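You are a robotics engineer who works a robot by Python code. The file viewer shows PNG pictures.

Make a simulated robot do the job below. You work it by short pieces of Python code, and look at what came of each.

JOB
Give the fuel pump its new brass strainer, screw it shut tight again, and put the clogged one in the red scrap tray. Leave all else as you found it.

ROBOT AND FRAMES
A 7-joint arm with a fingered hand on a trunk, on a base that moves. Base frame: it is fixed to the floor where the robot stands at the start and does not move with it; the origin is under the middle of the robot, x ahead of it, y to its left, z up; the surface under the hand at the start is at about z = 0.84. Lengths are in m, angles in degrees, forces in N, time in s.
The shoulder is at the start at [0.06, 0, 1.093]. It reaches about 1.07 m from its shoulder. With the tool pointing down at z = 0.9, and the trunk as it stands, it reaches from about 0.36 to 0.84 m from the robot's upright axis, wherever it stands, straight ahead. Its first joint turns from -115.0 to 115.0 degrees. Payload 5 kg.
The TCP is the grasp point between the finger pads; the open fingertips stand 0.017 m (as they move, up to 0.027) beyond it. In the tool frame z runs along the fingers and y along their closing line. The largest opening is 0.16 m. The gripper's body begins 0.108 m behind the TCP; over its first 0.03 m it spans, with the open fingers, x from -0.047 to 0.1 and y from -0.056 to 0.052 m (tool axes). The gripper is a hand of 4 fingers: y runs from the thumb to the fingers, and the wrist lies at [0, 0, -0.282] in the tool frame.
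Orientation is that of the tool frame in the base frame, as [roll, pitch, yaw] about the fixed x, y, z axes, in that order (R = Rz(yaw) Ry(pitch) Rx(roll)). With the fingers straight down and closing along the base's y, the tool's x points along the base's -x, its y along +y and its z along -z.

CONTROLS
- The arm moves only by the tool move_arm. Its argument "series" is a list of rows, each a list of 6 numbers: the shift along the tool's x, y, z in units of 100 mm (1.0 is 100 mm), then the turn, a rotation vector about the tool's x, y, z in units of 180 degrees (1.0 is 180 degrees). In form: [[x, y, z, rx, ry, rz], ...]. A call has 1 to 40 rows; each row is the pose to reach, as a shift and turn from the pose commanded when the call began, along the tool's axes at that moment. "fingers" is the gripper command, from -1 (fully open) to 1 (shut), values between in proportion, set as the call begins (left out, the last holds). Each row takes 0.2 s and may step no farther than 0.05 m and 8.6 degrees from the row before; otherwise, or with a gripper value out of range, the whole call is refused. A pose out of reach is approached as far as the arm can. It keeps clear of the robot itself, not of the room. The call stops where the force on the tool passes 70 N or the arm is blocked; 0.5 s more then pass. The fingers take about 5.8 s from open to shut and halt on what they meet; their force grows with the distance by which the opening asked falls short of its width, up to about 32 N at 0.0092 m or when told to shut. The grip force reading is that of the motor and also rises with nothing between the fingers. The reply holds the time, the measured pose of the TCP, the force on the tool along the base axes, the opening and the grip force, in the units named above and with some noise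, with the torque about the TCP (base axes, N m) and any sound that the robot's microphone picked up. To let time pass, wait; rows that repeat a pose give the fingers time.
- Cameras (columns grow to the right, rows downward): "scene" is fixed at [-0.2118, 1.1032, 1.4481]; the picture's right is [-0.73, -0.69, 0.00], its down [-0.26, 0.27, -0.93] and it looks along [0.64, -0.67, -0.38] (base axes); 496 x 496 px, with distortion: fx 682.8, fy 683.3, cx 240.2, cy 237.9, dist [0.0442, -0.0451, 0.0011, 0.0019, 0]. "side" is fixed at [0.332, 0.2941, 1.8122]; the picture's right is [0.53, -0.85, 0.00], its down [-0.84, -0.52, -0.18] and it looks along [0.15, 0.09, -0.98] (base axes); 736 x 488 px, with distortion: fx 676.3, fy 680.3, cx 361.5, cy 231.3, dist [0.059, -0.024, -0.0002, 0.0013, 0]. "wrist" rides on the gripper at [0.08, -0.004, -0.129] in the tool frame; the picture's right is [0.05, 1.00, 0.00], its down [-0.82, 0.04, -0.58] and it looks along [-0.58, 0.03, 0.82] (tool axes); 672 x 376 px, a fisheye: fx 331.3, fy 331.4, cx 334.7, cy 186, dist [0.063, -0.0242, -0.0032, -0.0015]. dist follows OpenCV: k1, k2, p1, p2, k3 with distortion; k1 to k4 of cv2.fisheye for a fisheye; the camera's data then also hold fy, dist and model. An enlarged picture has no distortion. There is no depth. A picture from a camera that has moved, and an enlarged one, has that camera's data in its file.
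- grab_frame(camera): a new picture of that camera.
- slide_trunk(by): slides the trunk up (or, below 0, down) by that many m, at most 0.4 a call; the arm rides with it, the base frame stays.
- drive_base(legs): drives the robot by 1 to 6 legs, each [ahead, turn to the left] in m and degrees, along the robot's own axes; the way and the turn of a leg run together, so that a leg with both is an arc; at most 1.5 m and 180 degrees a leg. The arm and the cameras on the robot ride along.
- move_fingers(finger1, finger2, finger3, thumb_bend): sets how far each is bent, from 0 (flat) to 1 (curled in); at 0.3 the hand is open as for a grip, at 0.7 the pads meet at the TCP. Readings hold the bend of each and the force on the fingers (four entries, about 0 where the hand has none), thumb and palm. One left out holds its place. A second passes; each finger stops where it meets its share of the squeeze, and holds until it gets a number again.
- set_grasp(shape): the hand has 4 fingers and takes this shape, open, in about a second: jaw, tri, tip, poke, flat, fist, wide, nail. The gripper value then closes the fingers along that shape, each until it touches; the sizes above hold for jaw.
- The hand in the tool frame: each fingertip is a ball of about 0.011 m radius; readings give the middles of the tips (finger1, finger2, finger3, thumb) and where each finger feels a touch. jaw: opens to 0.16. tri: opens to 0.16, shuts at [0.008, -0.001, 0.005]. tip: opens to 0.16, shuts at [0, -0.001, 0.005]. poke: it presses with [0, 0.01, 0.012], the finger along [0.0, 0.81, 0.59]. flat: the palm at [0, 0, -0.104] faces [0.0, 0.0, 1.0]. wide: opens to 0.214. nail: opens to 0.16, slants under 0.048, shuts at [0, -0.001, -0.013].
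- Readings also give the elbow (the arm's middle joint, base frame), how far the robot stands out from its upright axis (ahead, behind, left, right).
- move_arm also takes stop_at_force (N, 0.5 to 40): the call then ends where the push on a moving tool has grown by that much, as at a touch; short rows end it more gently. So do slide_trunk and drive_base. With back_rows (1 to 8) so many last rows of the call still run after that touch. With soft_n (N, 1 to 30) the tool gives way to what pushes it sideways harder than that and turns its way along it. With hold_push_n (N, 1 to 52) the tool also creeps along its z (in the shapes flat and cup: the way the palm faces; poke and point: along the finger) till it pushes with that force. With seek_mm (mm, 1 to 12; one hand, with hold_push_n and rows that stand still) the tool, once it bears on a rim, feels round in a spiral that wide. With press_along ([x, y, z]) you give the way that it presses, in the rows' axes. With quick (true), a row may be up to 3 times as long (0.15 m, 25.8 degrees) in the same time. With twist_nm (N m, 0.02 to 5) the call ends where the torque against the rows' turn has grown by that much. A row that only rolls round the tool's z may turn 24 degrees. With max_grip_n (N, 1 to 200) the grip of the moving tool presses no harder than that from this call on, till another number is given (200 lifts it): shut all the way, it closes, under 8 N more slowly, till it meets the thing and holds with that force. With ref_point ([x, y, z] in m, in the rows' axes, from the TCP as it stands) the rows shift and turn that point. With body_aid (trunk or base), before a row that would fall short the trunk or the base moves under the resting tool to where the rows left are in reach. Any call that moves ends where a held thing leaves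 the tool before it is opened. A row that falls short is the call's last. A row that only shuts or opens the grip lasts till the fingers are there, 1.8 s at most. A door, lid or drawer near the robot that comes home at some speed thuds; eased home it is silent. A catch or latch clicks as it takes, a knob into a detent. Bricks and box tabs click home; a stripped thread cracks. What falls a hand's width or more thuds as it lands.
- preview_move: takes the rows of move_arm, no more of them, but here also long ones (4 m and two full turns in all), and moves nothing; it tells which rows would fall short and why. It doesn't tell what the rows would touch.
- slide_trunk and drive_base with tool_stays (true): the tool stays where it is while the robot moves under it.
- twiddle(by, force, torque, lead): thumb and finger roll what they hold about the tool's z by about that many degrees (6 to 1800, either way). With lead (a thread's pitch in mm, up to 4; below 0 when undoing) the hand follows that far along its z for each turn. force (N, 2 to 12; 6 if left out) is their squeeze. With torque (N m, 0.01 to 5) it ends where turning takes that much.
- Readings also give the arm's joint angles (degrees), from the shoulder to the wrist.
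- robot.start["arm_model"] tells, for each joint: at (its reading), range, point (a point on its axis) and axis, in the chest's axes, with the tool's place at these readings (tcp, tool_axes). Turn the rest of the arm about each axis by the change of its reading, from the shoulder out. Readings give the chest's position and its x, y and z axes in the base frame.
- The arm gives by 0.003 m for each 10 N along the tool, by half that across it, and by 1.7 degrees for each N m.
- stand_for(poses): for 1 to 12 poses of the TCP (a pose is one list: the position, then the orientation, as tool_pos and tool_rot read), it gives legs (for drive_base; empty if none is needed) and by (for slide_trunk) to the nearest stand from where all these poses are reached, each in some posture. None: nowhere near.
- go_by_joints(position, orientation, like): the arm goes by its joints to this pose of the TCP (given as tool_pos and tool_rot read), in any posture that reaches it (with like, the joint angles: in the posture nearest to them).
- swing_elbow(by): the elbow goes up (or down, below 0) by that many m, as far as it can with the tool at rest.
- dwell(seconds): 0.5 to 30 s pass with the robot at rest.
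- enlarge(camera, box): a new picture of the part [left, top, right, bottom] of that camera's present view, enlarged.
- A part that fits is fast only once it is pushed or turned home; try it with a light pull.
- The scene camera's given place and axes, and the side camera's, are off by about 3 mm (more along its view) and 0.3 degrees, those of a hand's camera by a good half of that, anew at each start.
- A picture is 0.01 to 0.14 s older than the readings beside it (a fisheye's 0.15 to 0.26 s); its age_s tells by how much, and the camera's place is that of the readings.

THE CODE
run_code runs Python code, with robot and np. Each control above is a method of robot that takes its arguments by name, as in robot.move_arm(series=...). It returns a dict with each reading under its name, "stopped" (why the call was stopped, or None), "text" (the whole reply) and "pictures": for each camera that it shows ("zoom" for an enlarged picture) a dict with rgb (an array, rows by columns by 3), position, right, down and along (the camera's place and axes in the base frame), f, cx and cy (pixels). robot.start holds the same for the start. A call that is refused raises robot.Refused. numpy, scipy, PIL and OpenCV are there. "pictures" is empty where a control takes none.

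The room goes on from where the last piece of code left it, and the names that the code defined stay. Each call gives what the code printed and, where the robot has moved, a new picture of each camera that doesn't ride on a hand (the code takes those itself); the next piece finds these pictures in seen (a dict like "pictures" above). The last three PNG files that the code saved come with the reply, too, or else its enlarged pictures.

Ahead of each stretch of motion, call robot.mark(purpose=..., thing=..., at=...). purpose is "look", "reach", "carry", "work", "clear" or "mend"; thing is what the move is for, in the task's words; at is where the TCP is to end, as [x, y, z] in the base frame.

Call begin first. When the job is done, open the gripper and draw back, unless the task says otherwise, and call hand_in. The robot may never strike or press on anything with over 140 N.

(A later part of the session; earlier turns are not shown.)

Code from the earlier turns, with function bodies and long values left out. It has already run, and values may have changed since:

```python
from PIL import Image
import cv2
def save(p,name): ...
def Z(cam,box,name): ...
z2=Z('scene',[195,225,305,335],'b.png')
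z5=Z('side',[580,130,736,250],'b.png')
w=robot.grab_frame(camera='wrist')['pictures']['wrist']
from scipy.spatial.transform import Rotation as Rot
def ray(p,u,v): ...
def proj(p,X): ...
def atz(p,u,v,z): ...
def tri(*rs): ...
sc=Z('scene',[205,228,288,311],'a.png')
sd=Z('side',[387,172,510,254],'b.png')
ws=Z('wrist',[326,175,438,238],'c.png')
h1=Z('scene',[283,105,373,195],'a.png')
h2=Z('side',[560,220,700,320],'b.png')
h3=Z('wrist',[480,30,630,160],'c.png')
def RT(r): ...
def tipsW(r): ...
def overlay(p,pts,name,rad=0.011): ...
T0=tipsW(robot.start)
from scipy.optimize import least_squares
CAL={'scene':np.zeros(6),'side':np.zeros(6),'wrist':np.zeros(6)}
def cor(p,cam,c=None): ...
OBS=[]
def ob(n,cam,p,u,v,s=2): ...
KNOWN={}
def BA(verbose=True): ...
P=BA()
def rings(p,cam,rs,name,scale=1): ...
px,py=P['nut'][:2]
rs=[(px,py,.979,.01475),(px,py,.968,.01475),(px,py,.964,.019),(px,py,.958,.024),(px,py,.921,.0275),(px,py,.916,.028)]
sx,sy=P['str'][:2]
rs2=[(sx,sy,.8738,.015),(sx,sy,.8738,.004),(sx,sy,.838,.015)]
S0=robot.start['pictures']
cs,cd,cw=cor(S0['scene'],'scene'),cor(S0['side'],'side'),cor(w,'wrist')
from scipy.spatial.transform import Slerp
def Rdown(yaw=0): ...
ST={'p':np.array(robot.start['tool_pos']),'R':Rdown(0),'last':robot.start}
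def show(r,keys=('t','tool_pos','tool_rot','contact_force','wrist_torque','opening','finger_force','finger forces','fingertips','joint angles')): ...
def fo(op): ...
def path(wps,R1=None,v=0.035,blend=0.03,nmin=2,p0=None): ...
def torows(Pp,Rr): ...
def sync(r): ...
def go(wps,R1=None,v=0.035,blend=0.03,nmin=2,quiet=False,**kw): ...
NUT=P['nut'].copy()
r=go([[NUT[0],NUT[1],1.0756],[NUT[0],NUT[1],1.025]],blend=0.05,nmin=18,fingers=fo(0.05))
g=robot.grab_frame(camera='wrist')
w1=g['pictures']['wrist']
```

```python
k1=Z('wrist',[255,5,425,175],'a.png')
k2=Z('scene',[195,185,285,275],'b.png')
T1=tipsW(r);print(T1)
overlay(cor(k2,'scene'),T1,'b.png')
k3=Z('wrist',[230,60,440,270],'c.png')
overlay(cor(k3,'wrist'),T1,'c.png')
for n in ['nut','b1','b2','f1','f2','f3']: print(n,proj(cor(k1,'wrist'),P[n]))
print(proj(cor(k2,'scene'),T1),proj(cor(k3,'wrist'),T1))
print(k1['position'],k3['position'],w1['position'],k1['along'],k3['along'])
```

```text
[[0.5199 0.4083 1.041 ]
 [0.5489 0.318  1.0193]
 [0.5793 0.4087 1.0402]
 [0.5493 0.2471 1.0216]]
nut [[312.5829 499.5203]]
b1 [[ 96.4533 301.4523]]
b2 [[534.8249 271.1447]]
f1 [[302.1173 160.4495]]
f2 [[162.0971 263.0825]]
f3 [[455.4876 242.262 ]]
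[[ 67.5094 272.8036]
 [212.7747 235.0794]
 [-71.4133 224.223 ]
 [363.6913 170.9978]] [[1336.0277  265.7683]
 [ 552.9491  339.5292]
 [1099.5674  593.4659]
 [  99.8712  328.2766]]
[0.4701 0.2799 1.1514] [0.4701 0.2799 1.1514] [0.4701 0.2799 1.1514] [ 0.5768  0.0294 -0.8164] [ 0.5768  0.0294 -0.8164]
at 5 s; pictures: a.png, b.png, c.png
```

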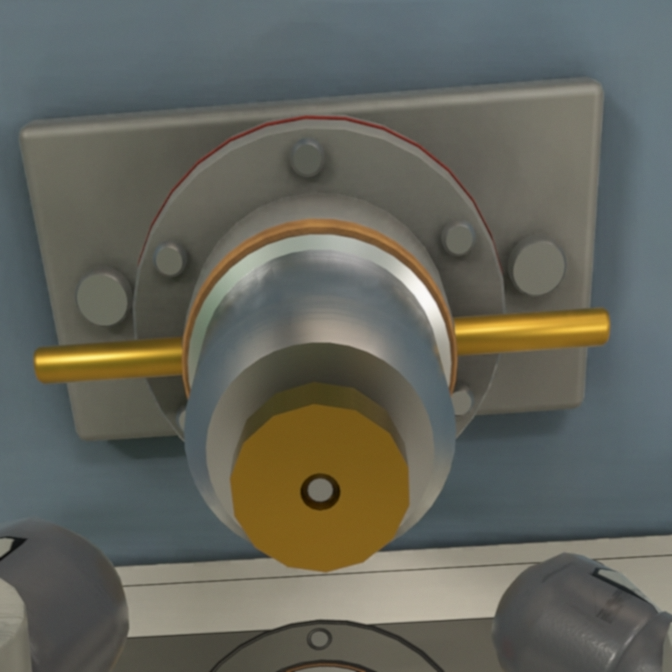

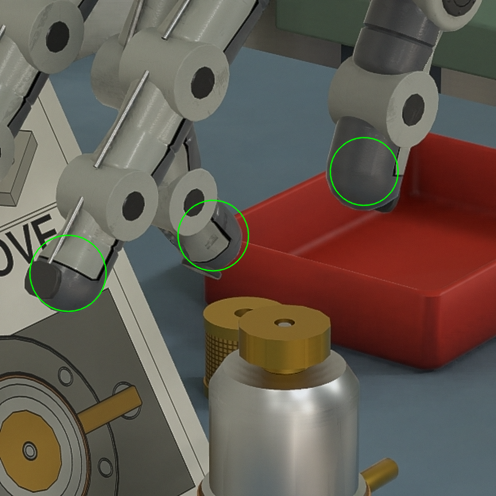

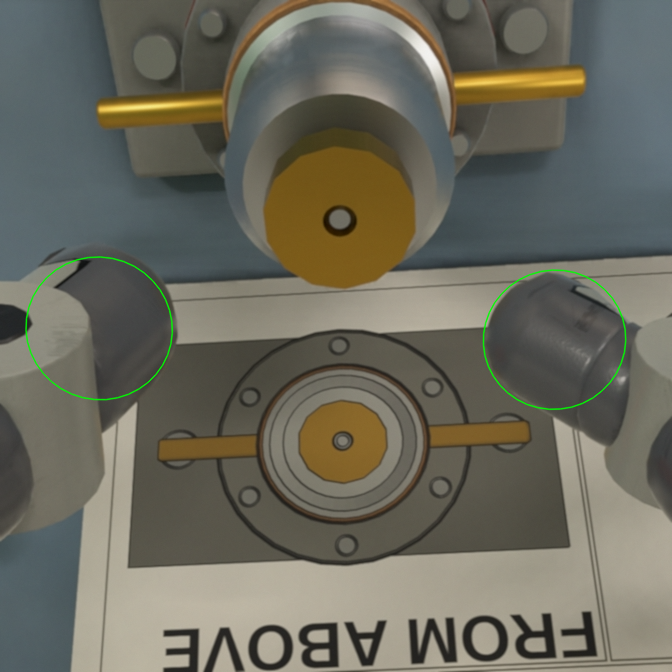

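```python
for n,u,v in [('nut',320.5,492),('b1',102,299),('b2',538,267),('f1',307,159),('f2',169,260),('f3',459,239)]: ob(n,'wrist',k1,u,v)
KNOWN['u0']=(T1[0],0.0006);KNOWN['u1']=(T1[1],0.0006);KNOWN['u3']=(T1[3],0.0006)
ob('u0','scene',k2,69,271,3);ob('u1','scene',k2,209,235,3);ob('u3','scene',k2,363,174,3)
ob('u1','wrist',k3,552,341,4);ob('u3','wrist',k3,97,323,4)
P=BA()
px,py,pz=P['nut']
rs=[(px,py,pz,.0148),(px,py,pz-.0115,.0148),(px,py,.964,.019),(px,py,.918,.028)]
rings(k1,'wrist',rs,'a.png');rings(sc,'scene',rs,'b.png',2)
```

```text
scene [ 0.1619  1.3253 -2.3457] [-0.0827 -0.0324 -0.1798]
side [ 1.5372  1.4417 -1.971 ] [-0.2672  0.1787 -0.1067]
wrist [-0.7742  0.7158 -3.0336] [ 0.0107  0.0464 -0.1291]
b1 [0.5564 0.2296 0.8551] [0.8 0.7 1.5]
b2 [0.5429 0.3383 0.8549] [0.7 0.6 1.3]
f1 [0.514  0.2796 0.8958] [0.6 0.6 0.9]
f2 [0.5356 0.2509 0.8958] [0.6 0.6 0.9]
f3 [0.5279 0.3126 0.8958] [0.7 0.6 1. ]
nut [0.5494 0.284  0.9791] [0.6 0.5 0.7]
str [0.7386 0.1033 0.8738] [1.  0.7 1.2]
t0 [0.514  0.1201 1.0687] [0.5 0.5 0.5]
t1 [0.5441 0.1196 1.0692] [0.5 0.5 0.5]
t2 [0.5744 0.1193 1.0687] [0.5 0.5 0.5]
t3 [ 0.5441 -0.0613  1.072 ] [0.6 0.6 0.6]
u0 [0.5198 0.4082 1.041 ] [0.6 0.6 0.5]
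u1 [0.5493 0.3181 1.0193] [0.5 0.5 0.5]
u3 [0.5492 0.2467 1.0213] [0.5 0.5 0.5]
[[-0.0, 0.4], [-0.4, 0.1], [0.2, -0.7], [-0.1, -0.1], [0.0, 0.0], [-0.0, -0.1], [-0.3, -0.1], [-0.1, 0.2], [0.0, 0.4], [0.3, 0.2], [0.2, -0.2], [-0.1, 0.1], [-0.3, -0.1], [0.0, -0.1], [0.6, 0.0], [-0.3, 0.4], [0.2, 0.0], [0.2, 0.1], [-0.6, 0.5], [-0.1, -0.2], [0.1, 0.2], [0.1, -0.8], [0.3, -0.3], [0.4, 0.2], [0.2, 0.2], [-0.6, -0.2], [-0.2, -0.4], [-0.5, 0.7], [-0.3, -0.1], [0.2, 0.5], [0.0, -0.5], [-0.6, -0.0], [0.3, 0.1], [-0.4, 0.2], [0.8, -0.3], [0.5, -1.0], [0.2, -0.4], [1.0, 0.2]]
at 5 s; pictures: a.png, b.png
```

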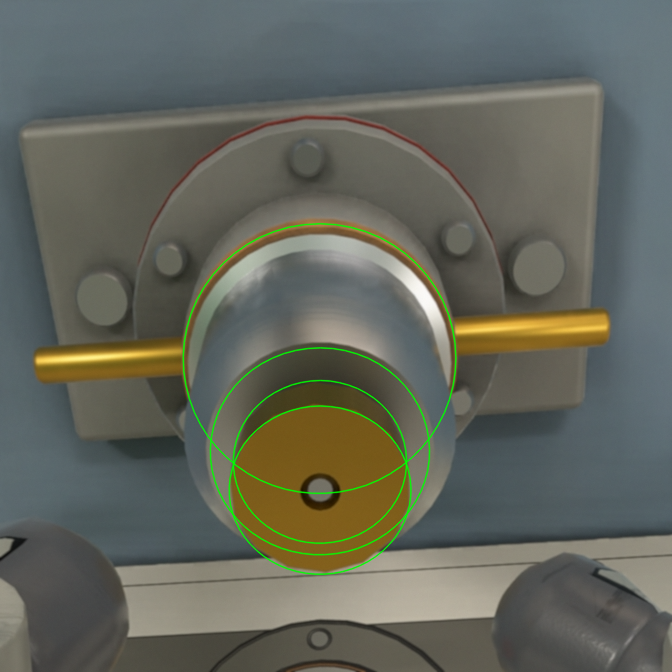

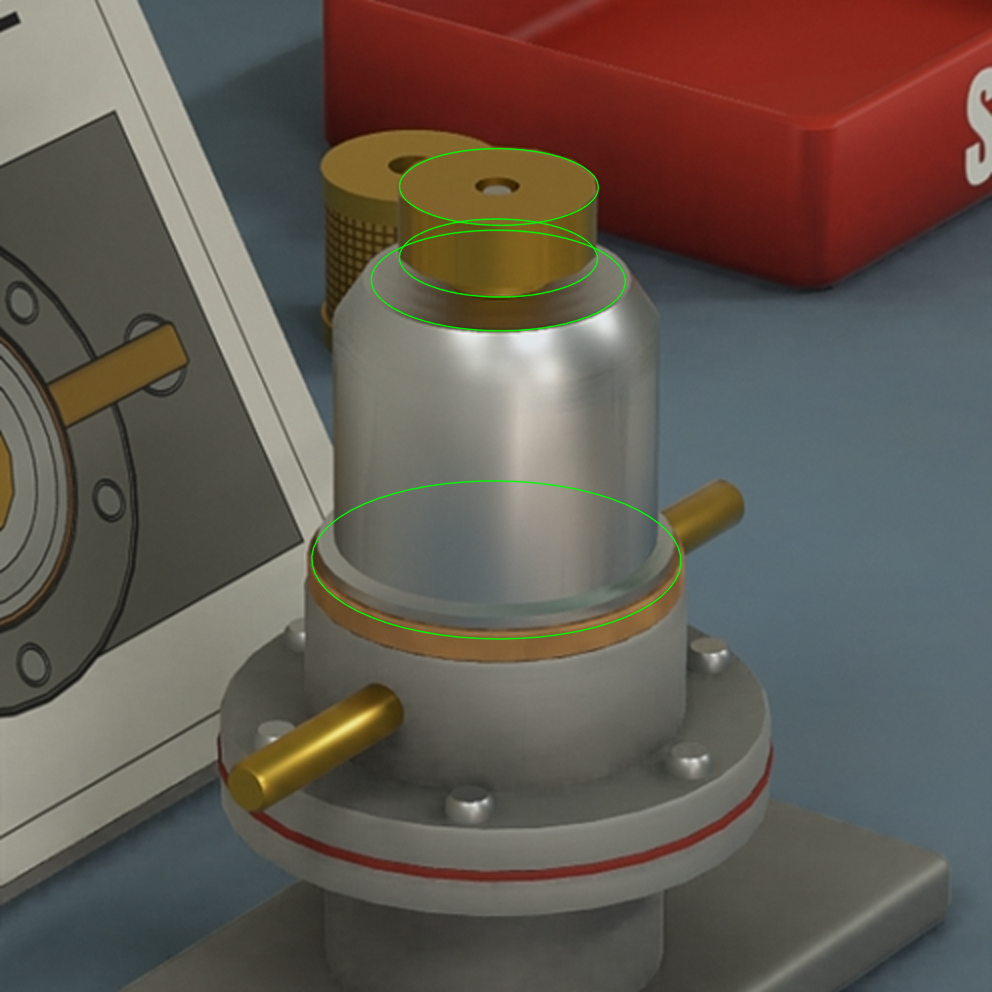

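```python
AX=P['nut'][:2].copy()
robot.mark(purpose='reach',thing='brass nut of the fuel pump',at=[float(AX[0]),float(AX[1]),0.980])
r=go([[AX[0]+0.0006,AX[1]-0.0002,0.9796]],v=0.02,nmin=5,fingers=fo(0.040))
def closeup(a='a.png',b='b.png',sbox=[205,205,288,288],wbox=[255,80,425,250]):
    return Z('scene',sbox,a),Z('wrist',wbox,b)
c0=closeup()
```

```text
t: 6.4
tool_pos: [0.5501, 0.2837, 0.9792]
tool_rot: [-179.9, 0.0, -180.0]
contact_force: [0.5, -0.5, -0.4]
wrist_torque: [-0.03, 0.0, -0.02]
opening: 0.0386
finger_force: 0.1
shape: tip
bend: [0.02, 0.6, 0.02, 0.6]
finger forces: [0.0, 0.0, 0.0, 0.1, 0.0, 0.0]
fingertips: [[0.03, 0.1232, -0.0146], [0.0004, 0.0297, 0.0069], [-0.0295, 0.1248, -0.0151], [-0.0005, -0.0318, 0.0035]]
joint angles: [-17.5, 26.9, 16.5, 93.9, -28.2, 71.2, -73.2]
elbow: [0.2528, 0.0726, 1.4191]
joints allow a turn about the tool's z of: [350.0, -110.0]
trunk travel left (down, up): [-0.702, 0.288]
robot x, y, heading: [0.0017, 0.0017, -0.1]
stands out: [0.606, 0.302, 0.423, 0.345]
chest position: [-0.0003, -0.0009, 1.0917]
chest axes: [[1.0, 0.0, -0.0001], [0.0, 1.0, -0.0002], [0.0001, 0.0002, 1.0]]
stopped: None
cmd [0.55   0.2838 0.9796] meas-cmd mm [ 0.1 -0.1 -0.4]
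at 6 s; pictures: scene, side, a.png, b.png
```

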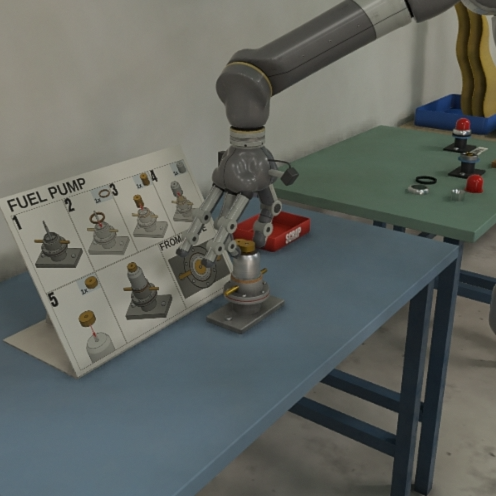

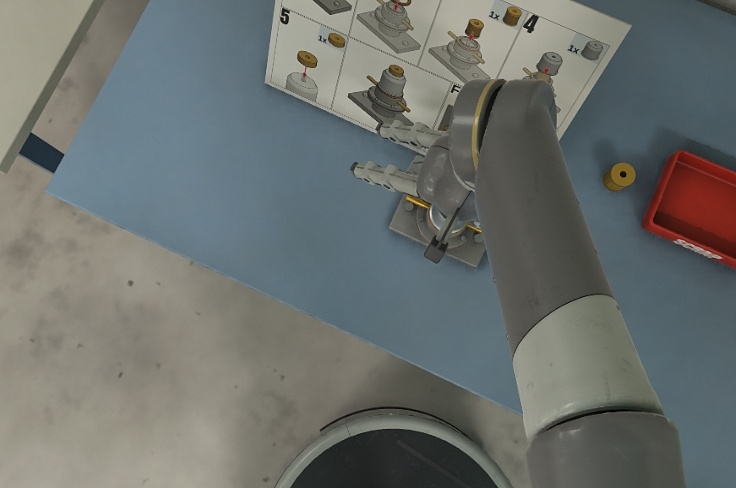

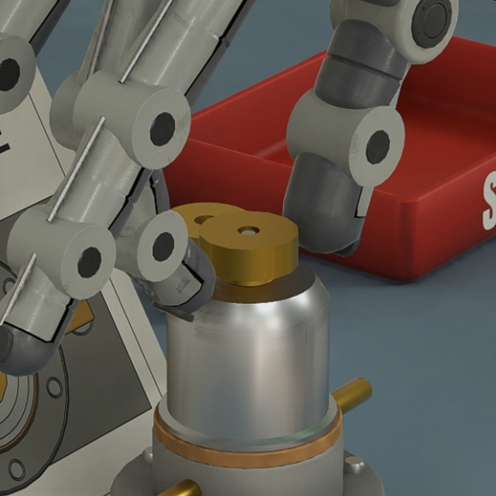

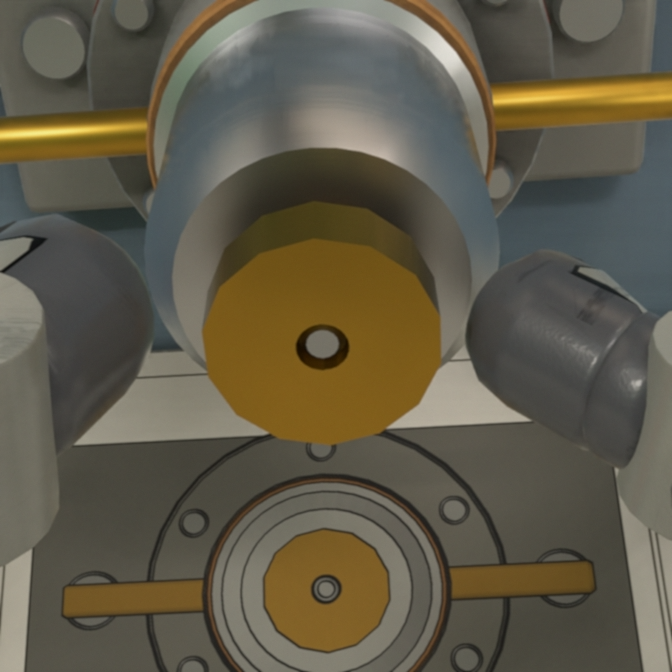

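```python
r=go([[AX[0]+0.0001,AX[1]+0.0008,0.9803]],nmin=2,fingers=fo(0.031),quiet=True)
print(r['tool_pos'],r['opening'])
robot.mark(purpose='work',thing='brass nut of the fuel pump',at=[float(AX[0]),float(AX[1]),0.982])
r=robot.twiddle(by=-360,force=10,lead=-1.5);show(r);sync(r)
c1=closeup()
```

```text
cmd [0.5495 0.2848 0.9803] meas-cmd mm [ 1.4  0.3 -0.2]
[0.5509, 0.2851, 0.9801] 0.0304
t: 47.0
tool_pos: [0.5507, 0.2841, 0.9827]
tool_rot: [178.2, 0.0, 120.4]
contact_force: [0.4, 0.0, 0.5]
mean force: [-0.67, 0.03, 0.1]
wrist_torque: [0.0, 0.0, 0.0]
opening: 0.033
finger_force: 0.0
shape: tip
bend: [0.05, 0.61, 0.04, 0.62]
finger forces: [0.0, 0.0, 0.0, 0.0, 0.0, 0.0]
fingertips: [[0.0301, 0.1205, -0.0117], [-0.0005, 0.0284, 0.0073], [-0.0298, 0.1208, -0.0119], [0.0001, -0.0301, 0.0044]]
joint angles: [-24.4, 25.0, 7.5, 95.4, -22.6, 68.2, -16.0]
elbow: [0.2375, 0.0877, 1.4259]
trunk travel left (down, up): [-0.702, 0.288]
robot x, y, heading: [0.0017, 0.0017, -0.1]
stands out: [0.688, 0.302, 0.389, 0.345]
chest position: [-0.0004, -0.0009, 1.0917]
chest axes: [[1.0, -0.0001, -0.0001], [0.0001, 1.0, -0.0002], [0.0001, 0.0002, 1.0]]
fingers rolled: -360.0
strokes: 6
stopped: None
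at 47 s; pictures: scene, side, a.png, b.png
```

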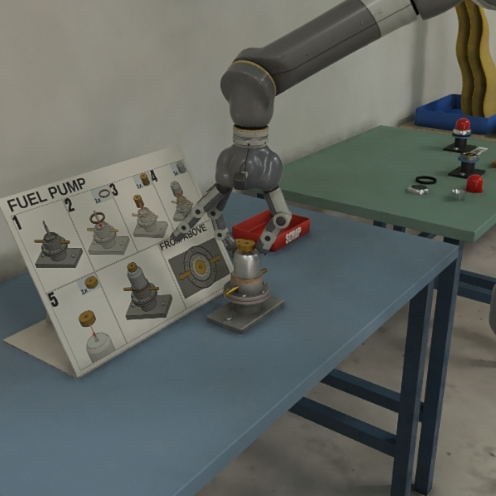

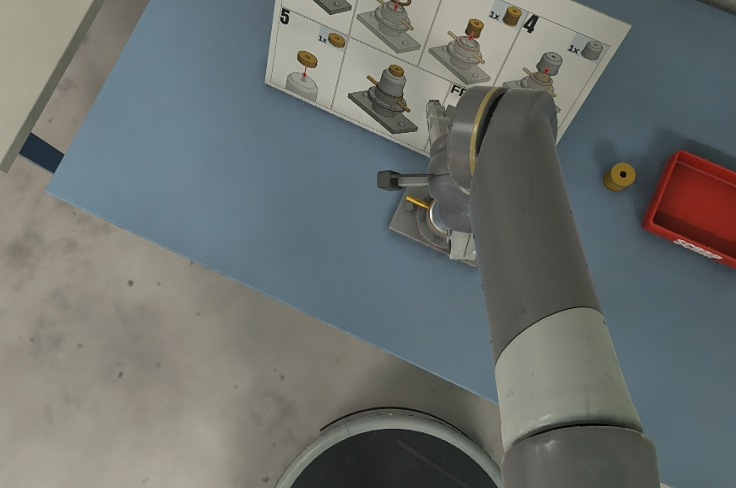

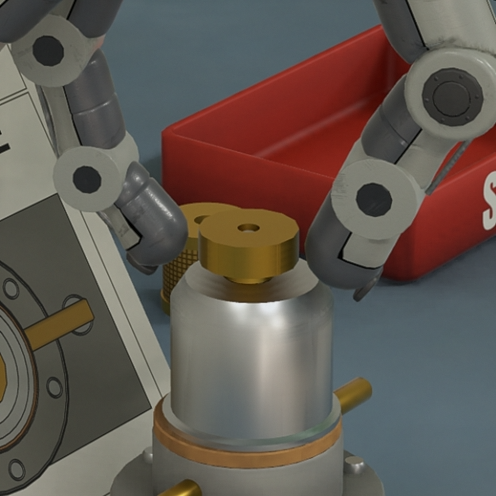

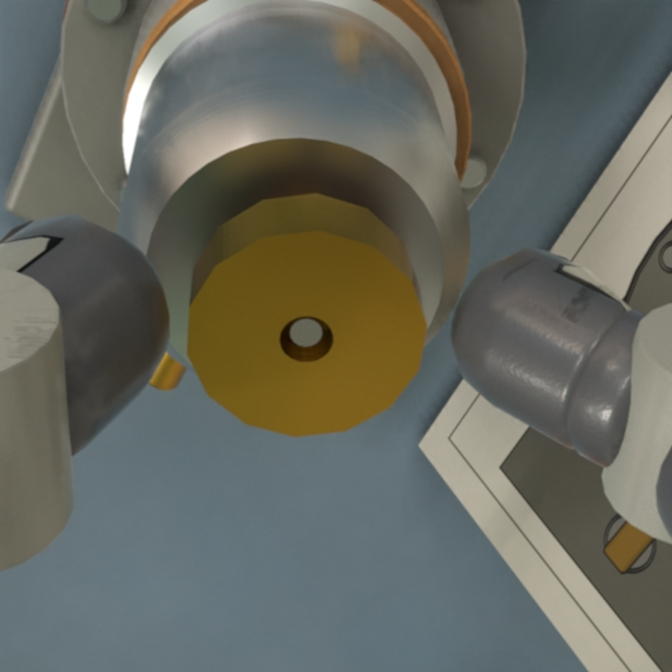

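```python
def crop2(ps,box,name,s=6):
    ims=[cv2.resize(p['rgb'][box[1]:box[3],box[0]:box[2]],None,fx=s,fy=s,interpolation=cv2.INTER_CUBIC) for p in ps]
    Image.fromarray(np.hstack(ims)).save(name)
crop2([c0[0],c1[0]],[190,200,310,310],'a.png',5)
print(tri(ray(cor(c0[0],'scene'),248.5,230),ray(cor(c0[1],'wrist'),322.5,347)))
print(tri(ray(cor(c1[0],'scene'),248.5,227),ray(cor(c1[1],'wrist'),306.5,339)))
```

```text
(array([0.5497, 0.2837, 0.9788]), [0.0002, 0.0002])
(array([0.5489, 0.2845, 0.9804]), [0.0002, 0.0002])
at 47 s; pictures: a.png
```

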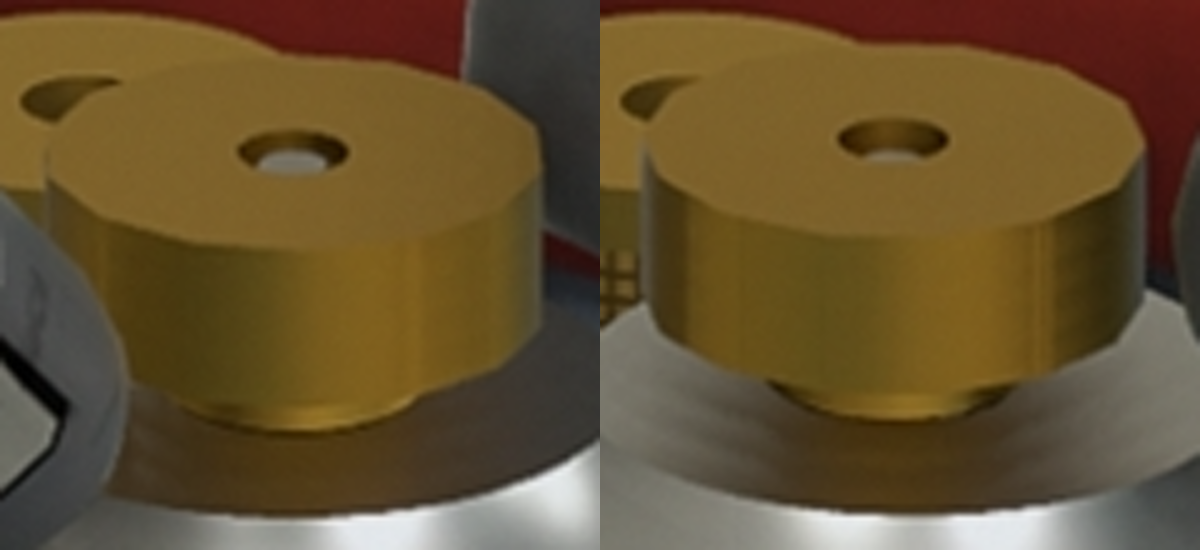

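```python
def sync(r):
    ST['p']=np.array(r['tool_pos']);ST['R']=RT(r);ST['last']=r
sync(r)
r=go([[0.5502,0.2846,0.9806]],R1=Rdown(-60),nmin=2,quiet=True);print(r['tool_pos'],r['tool_rot'])
robot.mark(purpose='work',thing='brass nut of the fuel pump',at=[float(AX[0]),float(AX[1]),0.983])
r=robot.twiddle(by=-720,force=8,lead=-1.0);show(r);sync(r)
c2=closeup()
crop2([c0[0],c2[0]],[190,190,310,310],'c.png',5)
```

```text
cmd [0.5502 0.2846 0.9806] meas-cmd mm [-0.4  1.  -1.2]
[0.5498, 0.2856, 0.9794] [-179.8, 0.4, 120.1]
t: 102.3
tool_pos: [0.5498, 0.2866, 0.9811]
tool_rot: [179.0, 0.2, 120.2]
contact_force: [0.3, -0.2, -0.3]
mean force: [-0.44, -0.18, 0.03]
wrist_torque: [-0.02, 0.02, 0.05]
opening: 0.0365
finger_force: 0.0
shape: tip
bend: [0.02, 0.61, 0.02, 0.61]
finger forces: [0.0, 0.0, 0.0, 0.1, 0.1, 0.0]
fingertips: [[0.0295, 0.1244, -0.0138], [0.0002, 0.0291, 0.007], [-0.0301, 0.1244, -0.0137], [-0.0002, -0.0312, 0.0045]]
joint angles: [-23.1, 25.6, 9.5, 94.6, -24.2, 69.6, -15.2]
elbow: [0.2433, 0.0819, 1.4258]
trunk travel left (down, up): [-0.702, 0.288]
robot x, y, heading: [0.0017, 0.0017, -0.1]
stands out: [0.69, 0.302, 0.39, 0.345]
chest position: [-0.0004, -0.0009, 1.0917]
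chest axes: [[1.0, 0.0, -0.0001], [0.0, 1.0, -0.0002], [0.0001, 0.0002, 1.0]]
fingers rolled: -720.0
strokes: 6
stopped: None
at 102 s; pictures: scene, side, a.png, b.png, c.png
```

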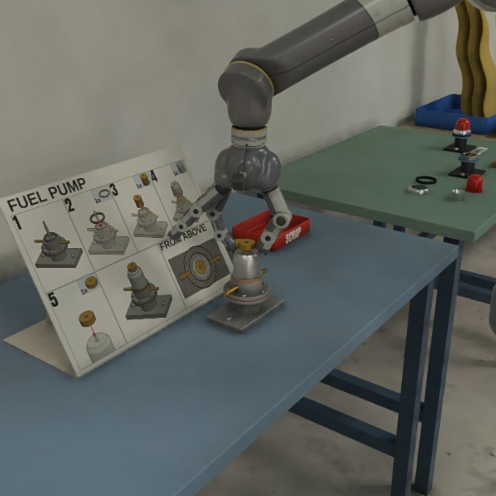

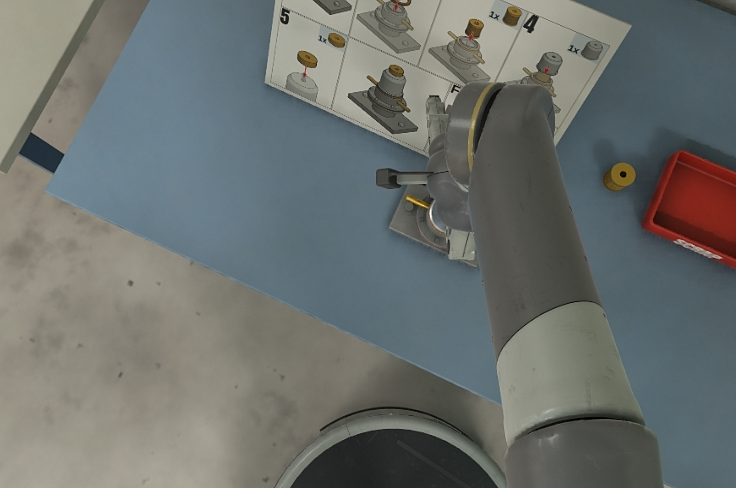

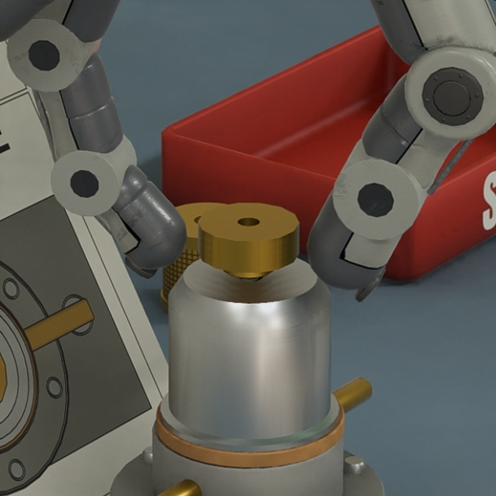

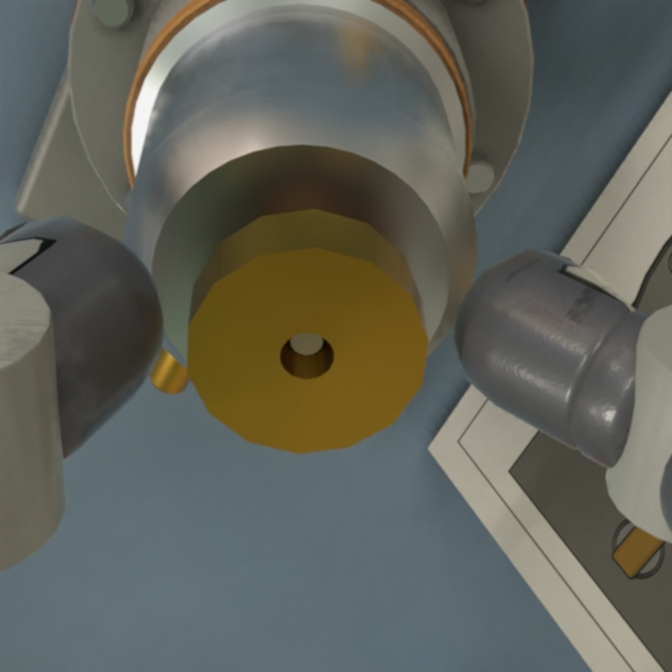

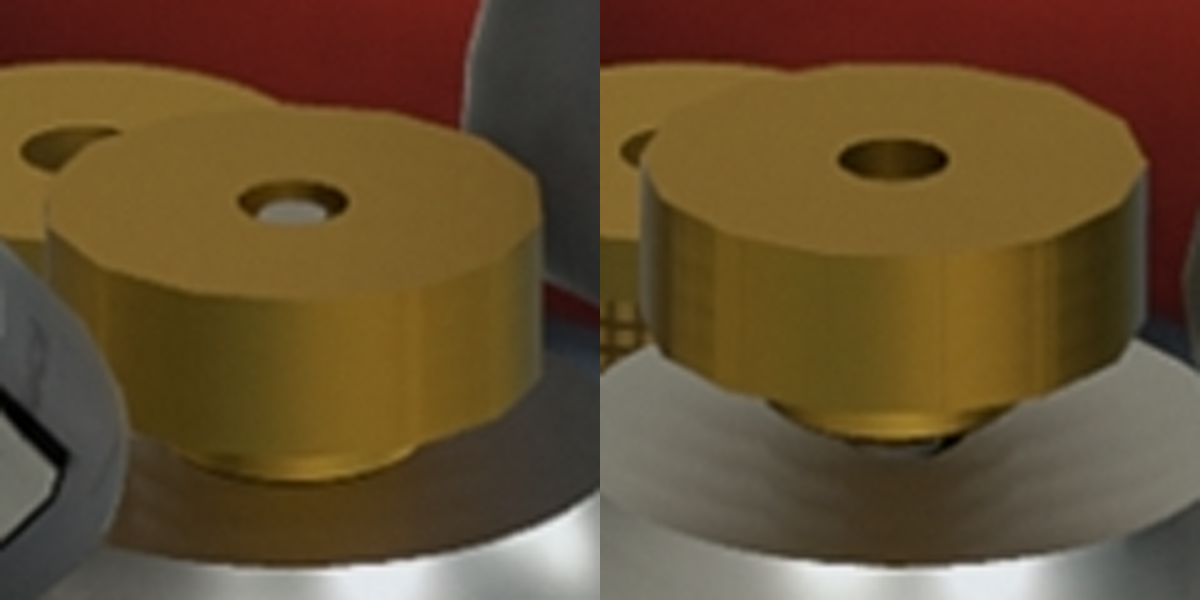

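```python
X,e=tri(ray(cor(c2[0],'scene'),248.5,221.5),ray(cor(c2[1],'wrist'),307,356));print(X,e,'in tool',RT(r).T@(X-r['tool_pos']))
r=go([[0.5501,0.2845,0.9824]],R1=Rdown(-60),nmin=2,quiet=True);print(r['tool_pos'],r['tool_rot'])
robot.mark(purpose='work',thing='brass nut of the fuel pump',at=[float(AX[0]),float(AX[1]),0.987])
r=robot.twiddle(by=-1800,force=8,lead=-1.0);show(r);sync(r)
c3=closeup()
crop2([c0[0],c3[0]],[190,170,310,310],'c.png',5)
```

```text
[0.5497 0.2833 0.9817] [0.0004, 0.0004] in tool [-0.0028 -0.0017 -0.0006]
cmd [0.5501 0.2845 0.9824] meas-cmd mm [-0.1 -1.7  1.1]
[0.55, 0.2828, 0.9835] [179.8, 0.0, 120.1]
t: 133.8
tool_pos: [0.5489, 0.2859, 0.9882]
tool_rot: [179.6, -0.3, -89.8]
contact_force: [0.7, -0.2, -1.0]
wrist_torque: [0.0, -0.01, 0.02]
opening: 0.0251
finger_force: 7.7
shape: tip
bend: [0.23, 0.64, 0.27, 0.64]
finger forces: [0.1, 6.4, 0.0, 0.0, 7.0, 0.1]
fingertips: [[0.0297, 0.0993, 0.0028], [-0.0003, 0.0226, 0.0058], [-0.0304, 0.0949, 0.005], [-0.0003, -0.0241, 0.0045]]
touch: [-, [0.0007, 0.0144, 0.0062], -, [-0.0007, -0.0142, 0.0039]]
joint angles: [-2.5, 30.3, 37.4, 92.9, -41.1, 75.5, -156.2]
elbow: [0.2818, 0.0348, 1.4123]
trunk travel left (down, up): [-0.702, 0.288]
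robot x, y, heading: [0.0017, 0.0017, -0.1]
stands out: [0.628, 0.302, 0.35, 0.345]
chest position: [-0.0004, -0.0009, 1.0917]
chest axes: [[1.0, 0.0, -0.0001], [0.0, 1.0, -0.0002], [0.0001, 0.0002, 1.0]]
fingers rolled: -510.0
strokes: 4
stopped: it has come off its thread and is still held
stopped: it has come off its thread and is still held
at 134 s; pictures: scene, side, a.png, b.png, c.png
```

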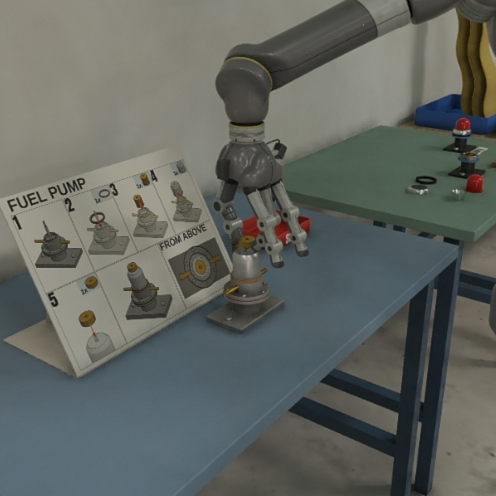

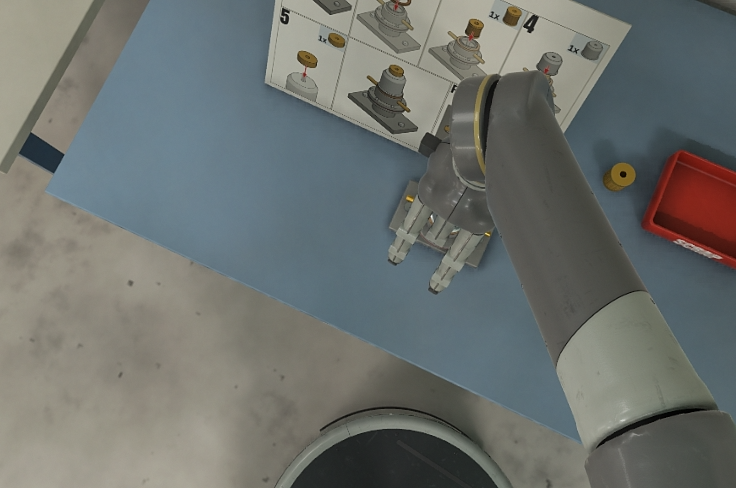

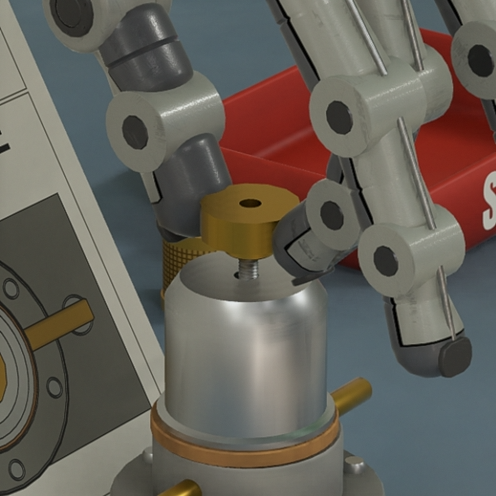

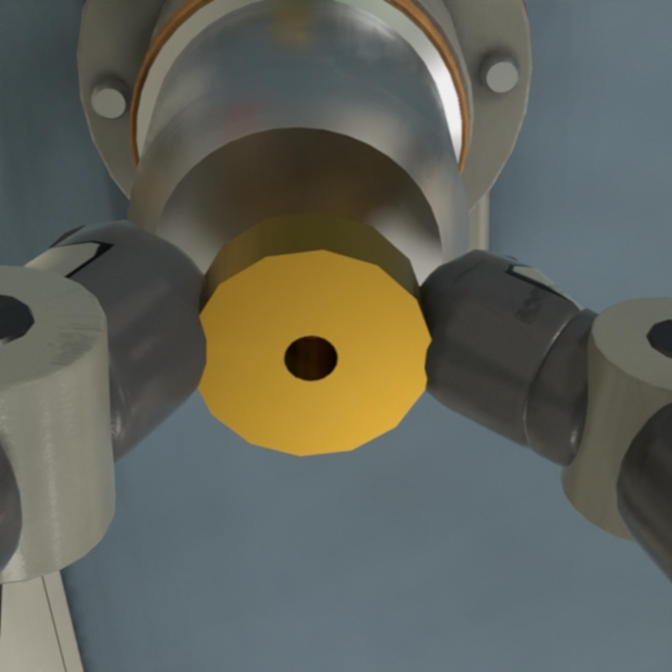

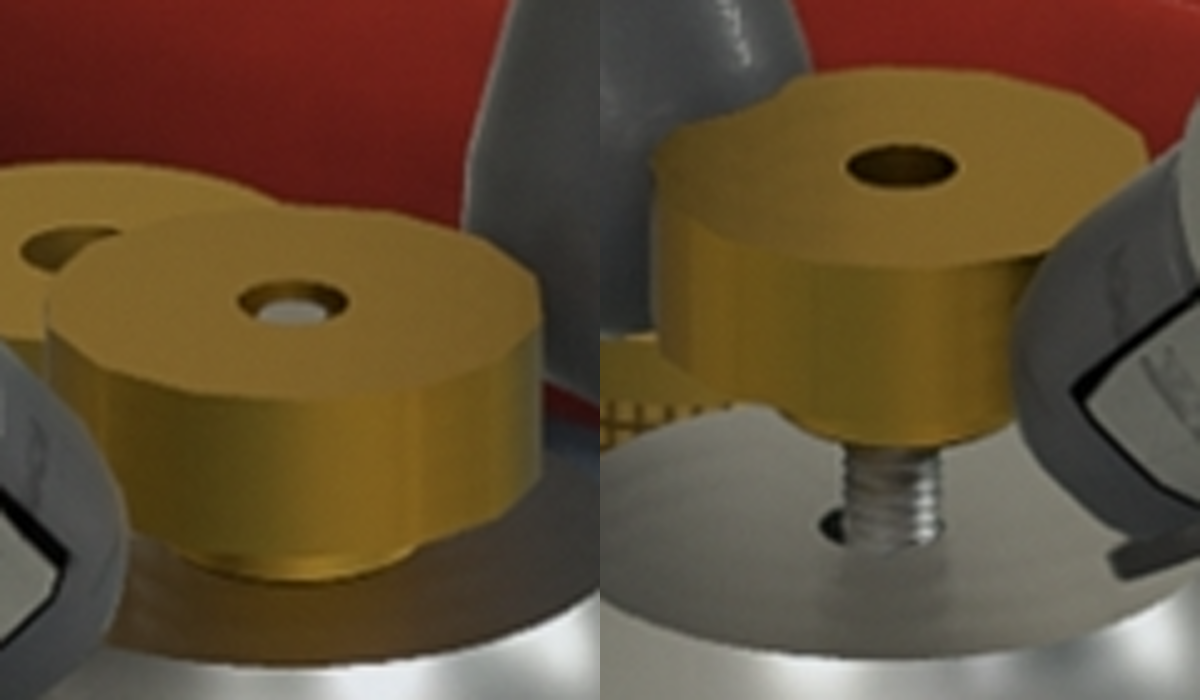

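```python
X,e=tri(ray(cor(c3[0],'scene'),250.3,203),ray(cor(c3[1],'wrist'),311,358));print(X,e,'in tool',RT(r).T@(X-r['tool_pos']))
NS=np.array([0.475,0.06])
robot.mark(purpose='carry',thing='brass nut of the fuel pump',at=[0.475,0.06,0.857])
p=ST['p']
r=go([[p[0],p[1],1.035],[NS[0],NS[1],1.035],[NS[0],NS[1],0.867]],R1=Rdown(0),blend=0.032,v=0.032)
c4=closeup(sbox=[275,225,358,308])
```

```text
[0.5495 0.2851 0.9886] [0.0012, 0.0012] in tool [ 0.0008 -0.0006 -0.0004]
t: 138.5
tool_pos: [0.4746, 0.058, 0.8682]
tool_rot: [179.9, 0.1, -180.0]
contact_force: [-0.2, -0.9, -0.4]
wrist_torque: [0.01, -0.05, 0.0]
opening: 0.0239
finger_force: 31.7
shape: tip
bend: [0.27, 0.65, 0.27, 0.64]
finger forces: [0.0, 29.7, 0.0, 0.0, 29.6, 0.1]
fingertips: [[0.0305, 0.095, 0.004], [-0.0003, 0.0226, 0.0058], [-0.0303, 0.0958, 0.0042], [-0.0001, -0.022, 0.0026]]
touch: [-, [0.0014, 0.0153, 0.0047], -, [-0.0005, -0.0129, 0.0036]]
joint angles: [9.2, 19.4, 19.1, 126.3, -21.5, 41.5, -83.1]
elbow: [0.2231, -0.015, 1.4474]
joints allow a turn about the tool's z of: [360.0, -120.0]
trunk travel left (down, up): [-0.702, 0.288]
robot x, y, heading: [0.0017, 0.0017, -0.1]
stands out: [0.537, 0.302, 0.345, 0.345]
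chest position: [-0.0004, -0.001, 1.0917]
chest axes: [[1.0, 0.0, -0.0001], [0.0, 1.0, -0.0001], [0.0001, 0.0001, 1.0]]
stopped: None
cmd [0.475 0.06  0.867] meas-cmd mm [-0.4 -2.   1.2]
at 138 s; pictures: scene, side, a.png, b.png
```

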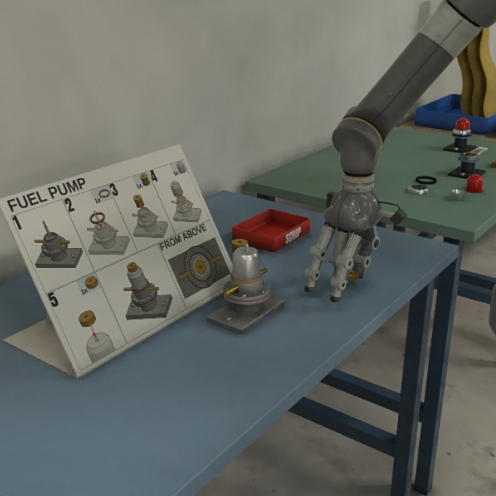

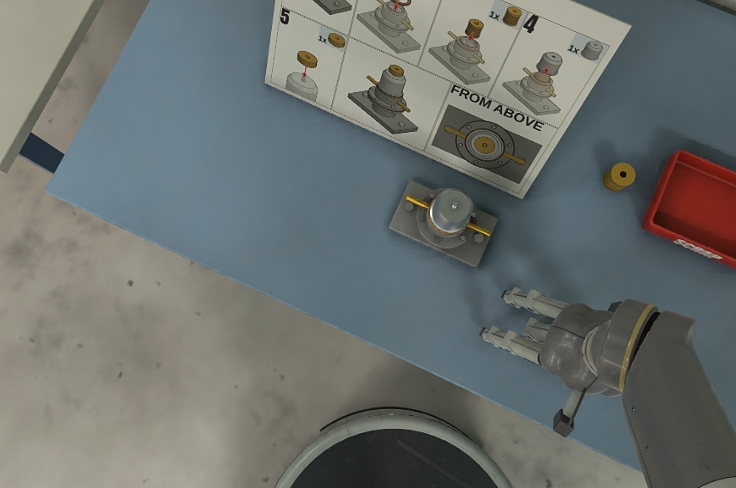

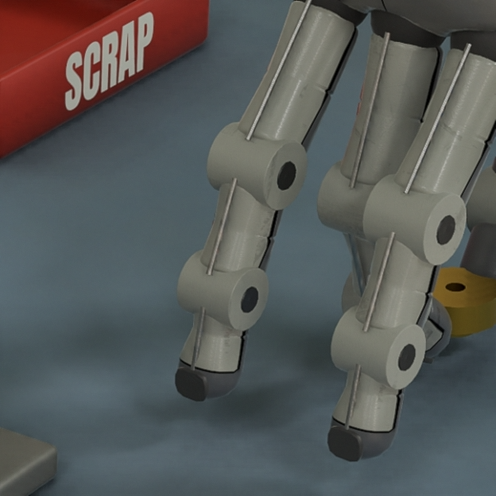

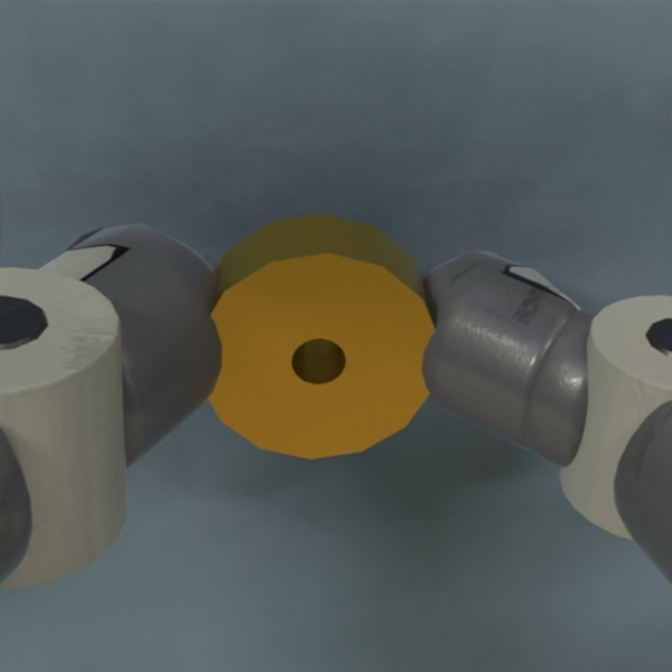

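```python
def brief(r):
    print({k:r.get(k) for k in ('t','tool_pos','tool_rot','contact_force','mean force','wrist_torque','opening','finger_force','finger forces','fingertips','touch','stopped') if k in r})
    for l in r['text'].split('\n'):
        if l.split(':')[0] not in ('t','tool_pos','tool_rot','contact_force','mean force','wrist_torque','opening','finger_force','finger forces','fingertips','touch','stopped','shape','bend','joint angles','elbow','trunk travel left (down, up)','robot x, y, heading','stands out','chest position','chest axes',"joints allow a turn about the tool's z of"): print('  >>',l)
show=brief
r=go([[NS[0],NS[1],0.853]],nmin=10,stop_at_force=2.5,max_grip_n=8)
c5=closeup(sbox=[300,230,383,313])
```

```text
{'t': 140.5, 'tool_pos': [0.4755, 0.0592, 0.8577], 'tool_rot': [179.9, 0.1, -180.0], 'contact_force': [0.2, 0.4, -0.3], 'wrist_torque': [-0.02, -0.02, 0.0], 'opening': 0.0235, 'finger_force': 8.2, 'finger forces': [0.1, 8.1, 0.0, 0.1, 8.6, 0.0], 'fingertips': [[0.0293, 0.0936, 0.0047], [-0.0003, 0.0226, 0.0058], [-0.0302, 0.0943, 0.0058], [-0.0004, -0.0241, 0.0042]], 'touch': [None, [0.0017, 0.0151, 0.0071], None, [-0.0008, -0.0146, 0.006]], 'stopped': "stopped in row 8: the force on the tool changed by as much as was asked; the commanded pose now lies on the row's line, as far along as the tool got"}
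  >> stopped in row 8: the force on the tool changed by as much as was asked; the commanded pose now lies on the row's line, as far along as the tool got
cmd [0.4755 0.0592 0.8577] meas-cmd mm [0. 0. 0.]
at 141 s; pictures: scene, side, a.png, b.png
```

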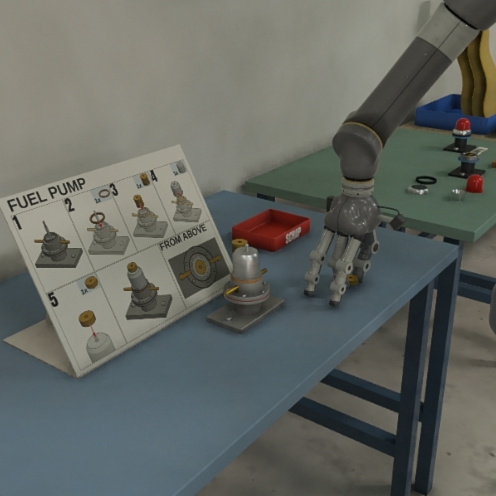

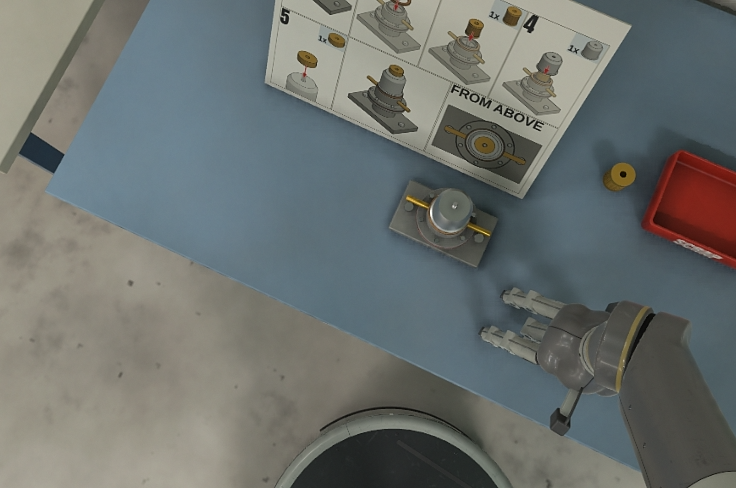

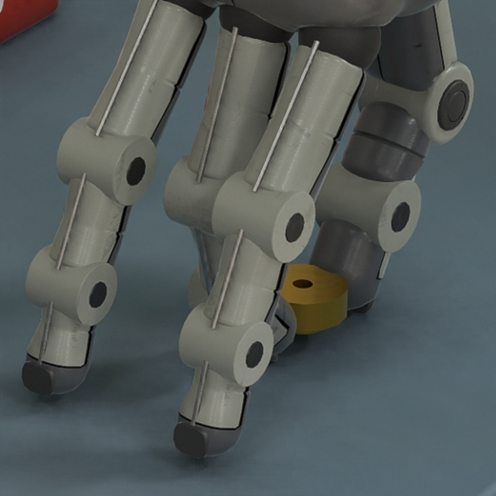

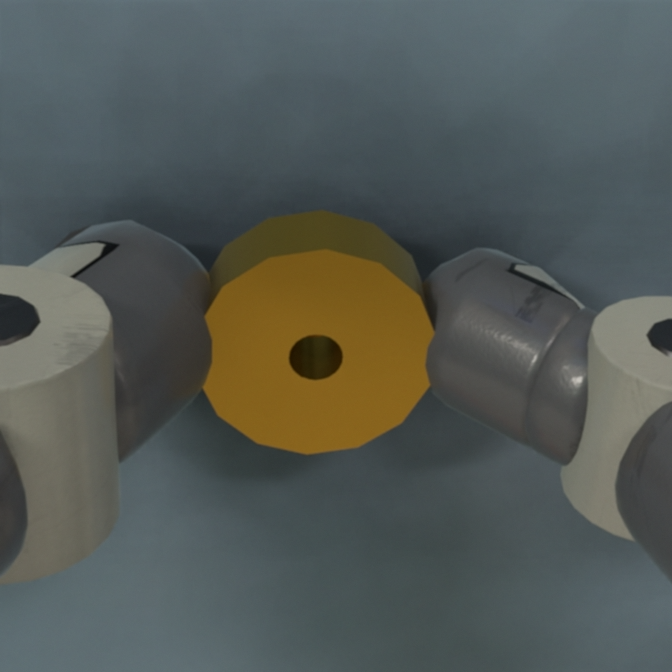

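```python
def grip(f,n=1,**kw):
    r=robot.move_arm(series=[[0,0,0,0,0,0]]*n,fingers=f,**kw);ST['last']=r;brief(r);return r
robot.mark(purpose='clear',thing='brass nut of the fuel pump',at=[0.4755,0.059,0.858])
r=grip(fo(0.042))
c6=closeup(sbox=[300,230,383,313])
print(tri(ray(cor(c5[0],'scene'),302,284),ray(cor(c5[1],'wrist'),316,357)))
robot.mark(purpose='reach',thing='bowl of the fuel pump',at=[float(AX[0]),float(AX[1]),0.955])
p=ST['p']
r=go([[p[0],p[1],1.03],[AX[0],AX[1],1.03],[AX[0],AX[1],1.0]],blend=0.07,fingers=fo(0.064))
c7=closeup('b.png','c.png',wbox=[255,30,425,200])
```

```text
{'t': 142.0, 'tool_pos': [0.4755, 0.0592, 0.8575], 'tool_rot': [179.9, 0.1, -180.0], 'contact_force': [-1.0, -0.3, 0.1], 'mean force': [0.13, 0.08, 0.91], 'wrist_torque': [-0.04, 0.04, -0.01], 'opening': 0.0412, 'finger_force': 0.1, 'finger forces': [0.1, 0.0, 0.1, 0.0, 0.0, 0.1], 'fingertips': [[0.0302, 0.1213, -0.0123], [0.0001, 0.0282, 0.0048], [-0.03, 0.1209, -0.0123], [0.0006, -0.0326, 0.0034]], 'stopped': None}
(array([0.4768, 0.0584, 0.8595]), [0.0011, 0.0011])
{'t': 145.9, 'tool_pos': [0.5476, 0.2825, 1.0009], 'tool_rot': [179.9, 0.0, -180.0], 'contact_force': [-0.4, -0.2, 0.4], 'wrist_torque': [0.02, 0.03, -0.03], 'opening': 0.0628, 'finger_force': 0.1, 'finger forces': [0.1, 0.0, 0.0, 0.0, 0.0, 0.0], 'fingertips': [[0.0306, 0.1244, -0.0149], [-0.0008, 0.0419, 0.0075], [-0.0299, 0.1255, -0.0142], [-0.0002, -0.0456, 0.0042]], 'stopped': None}
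cmd [0.5494 0.284  1.    ] meas-cmd mm [-1.8 -1.5  0.9]
at 146 s; pictures: scene, side, a.png, b.png, c.png
```

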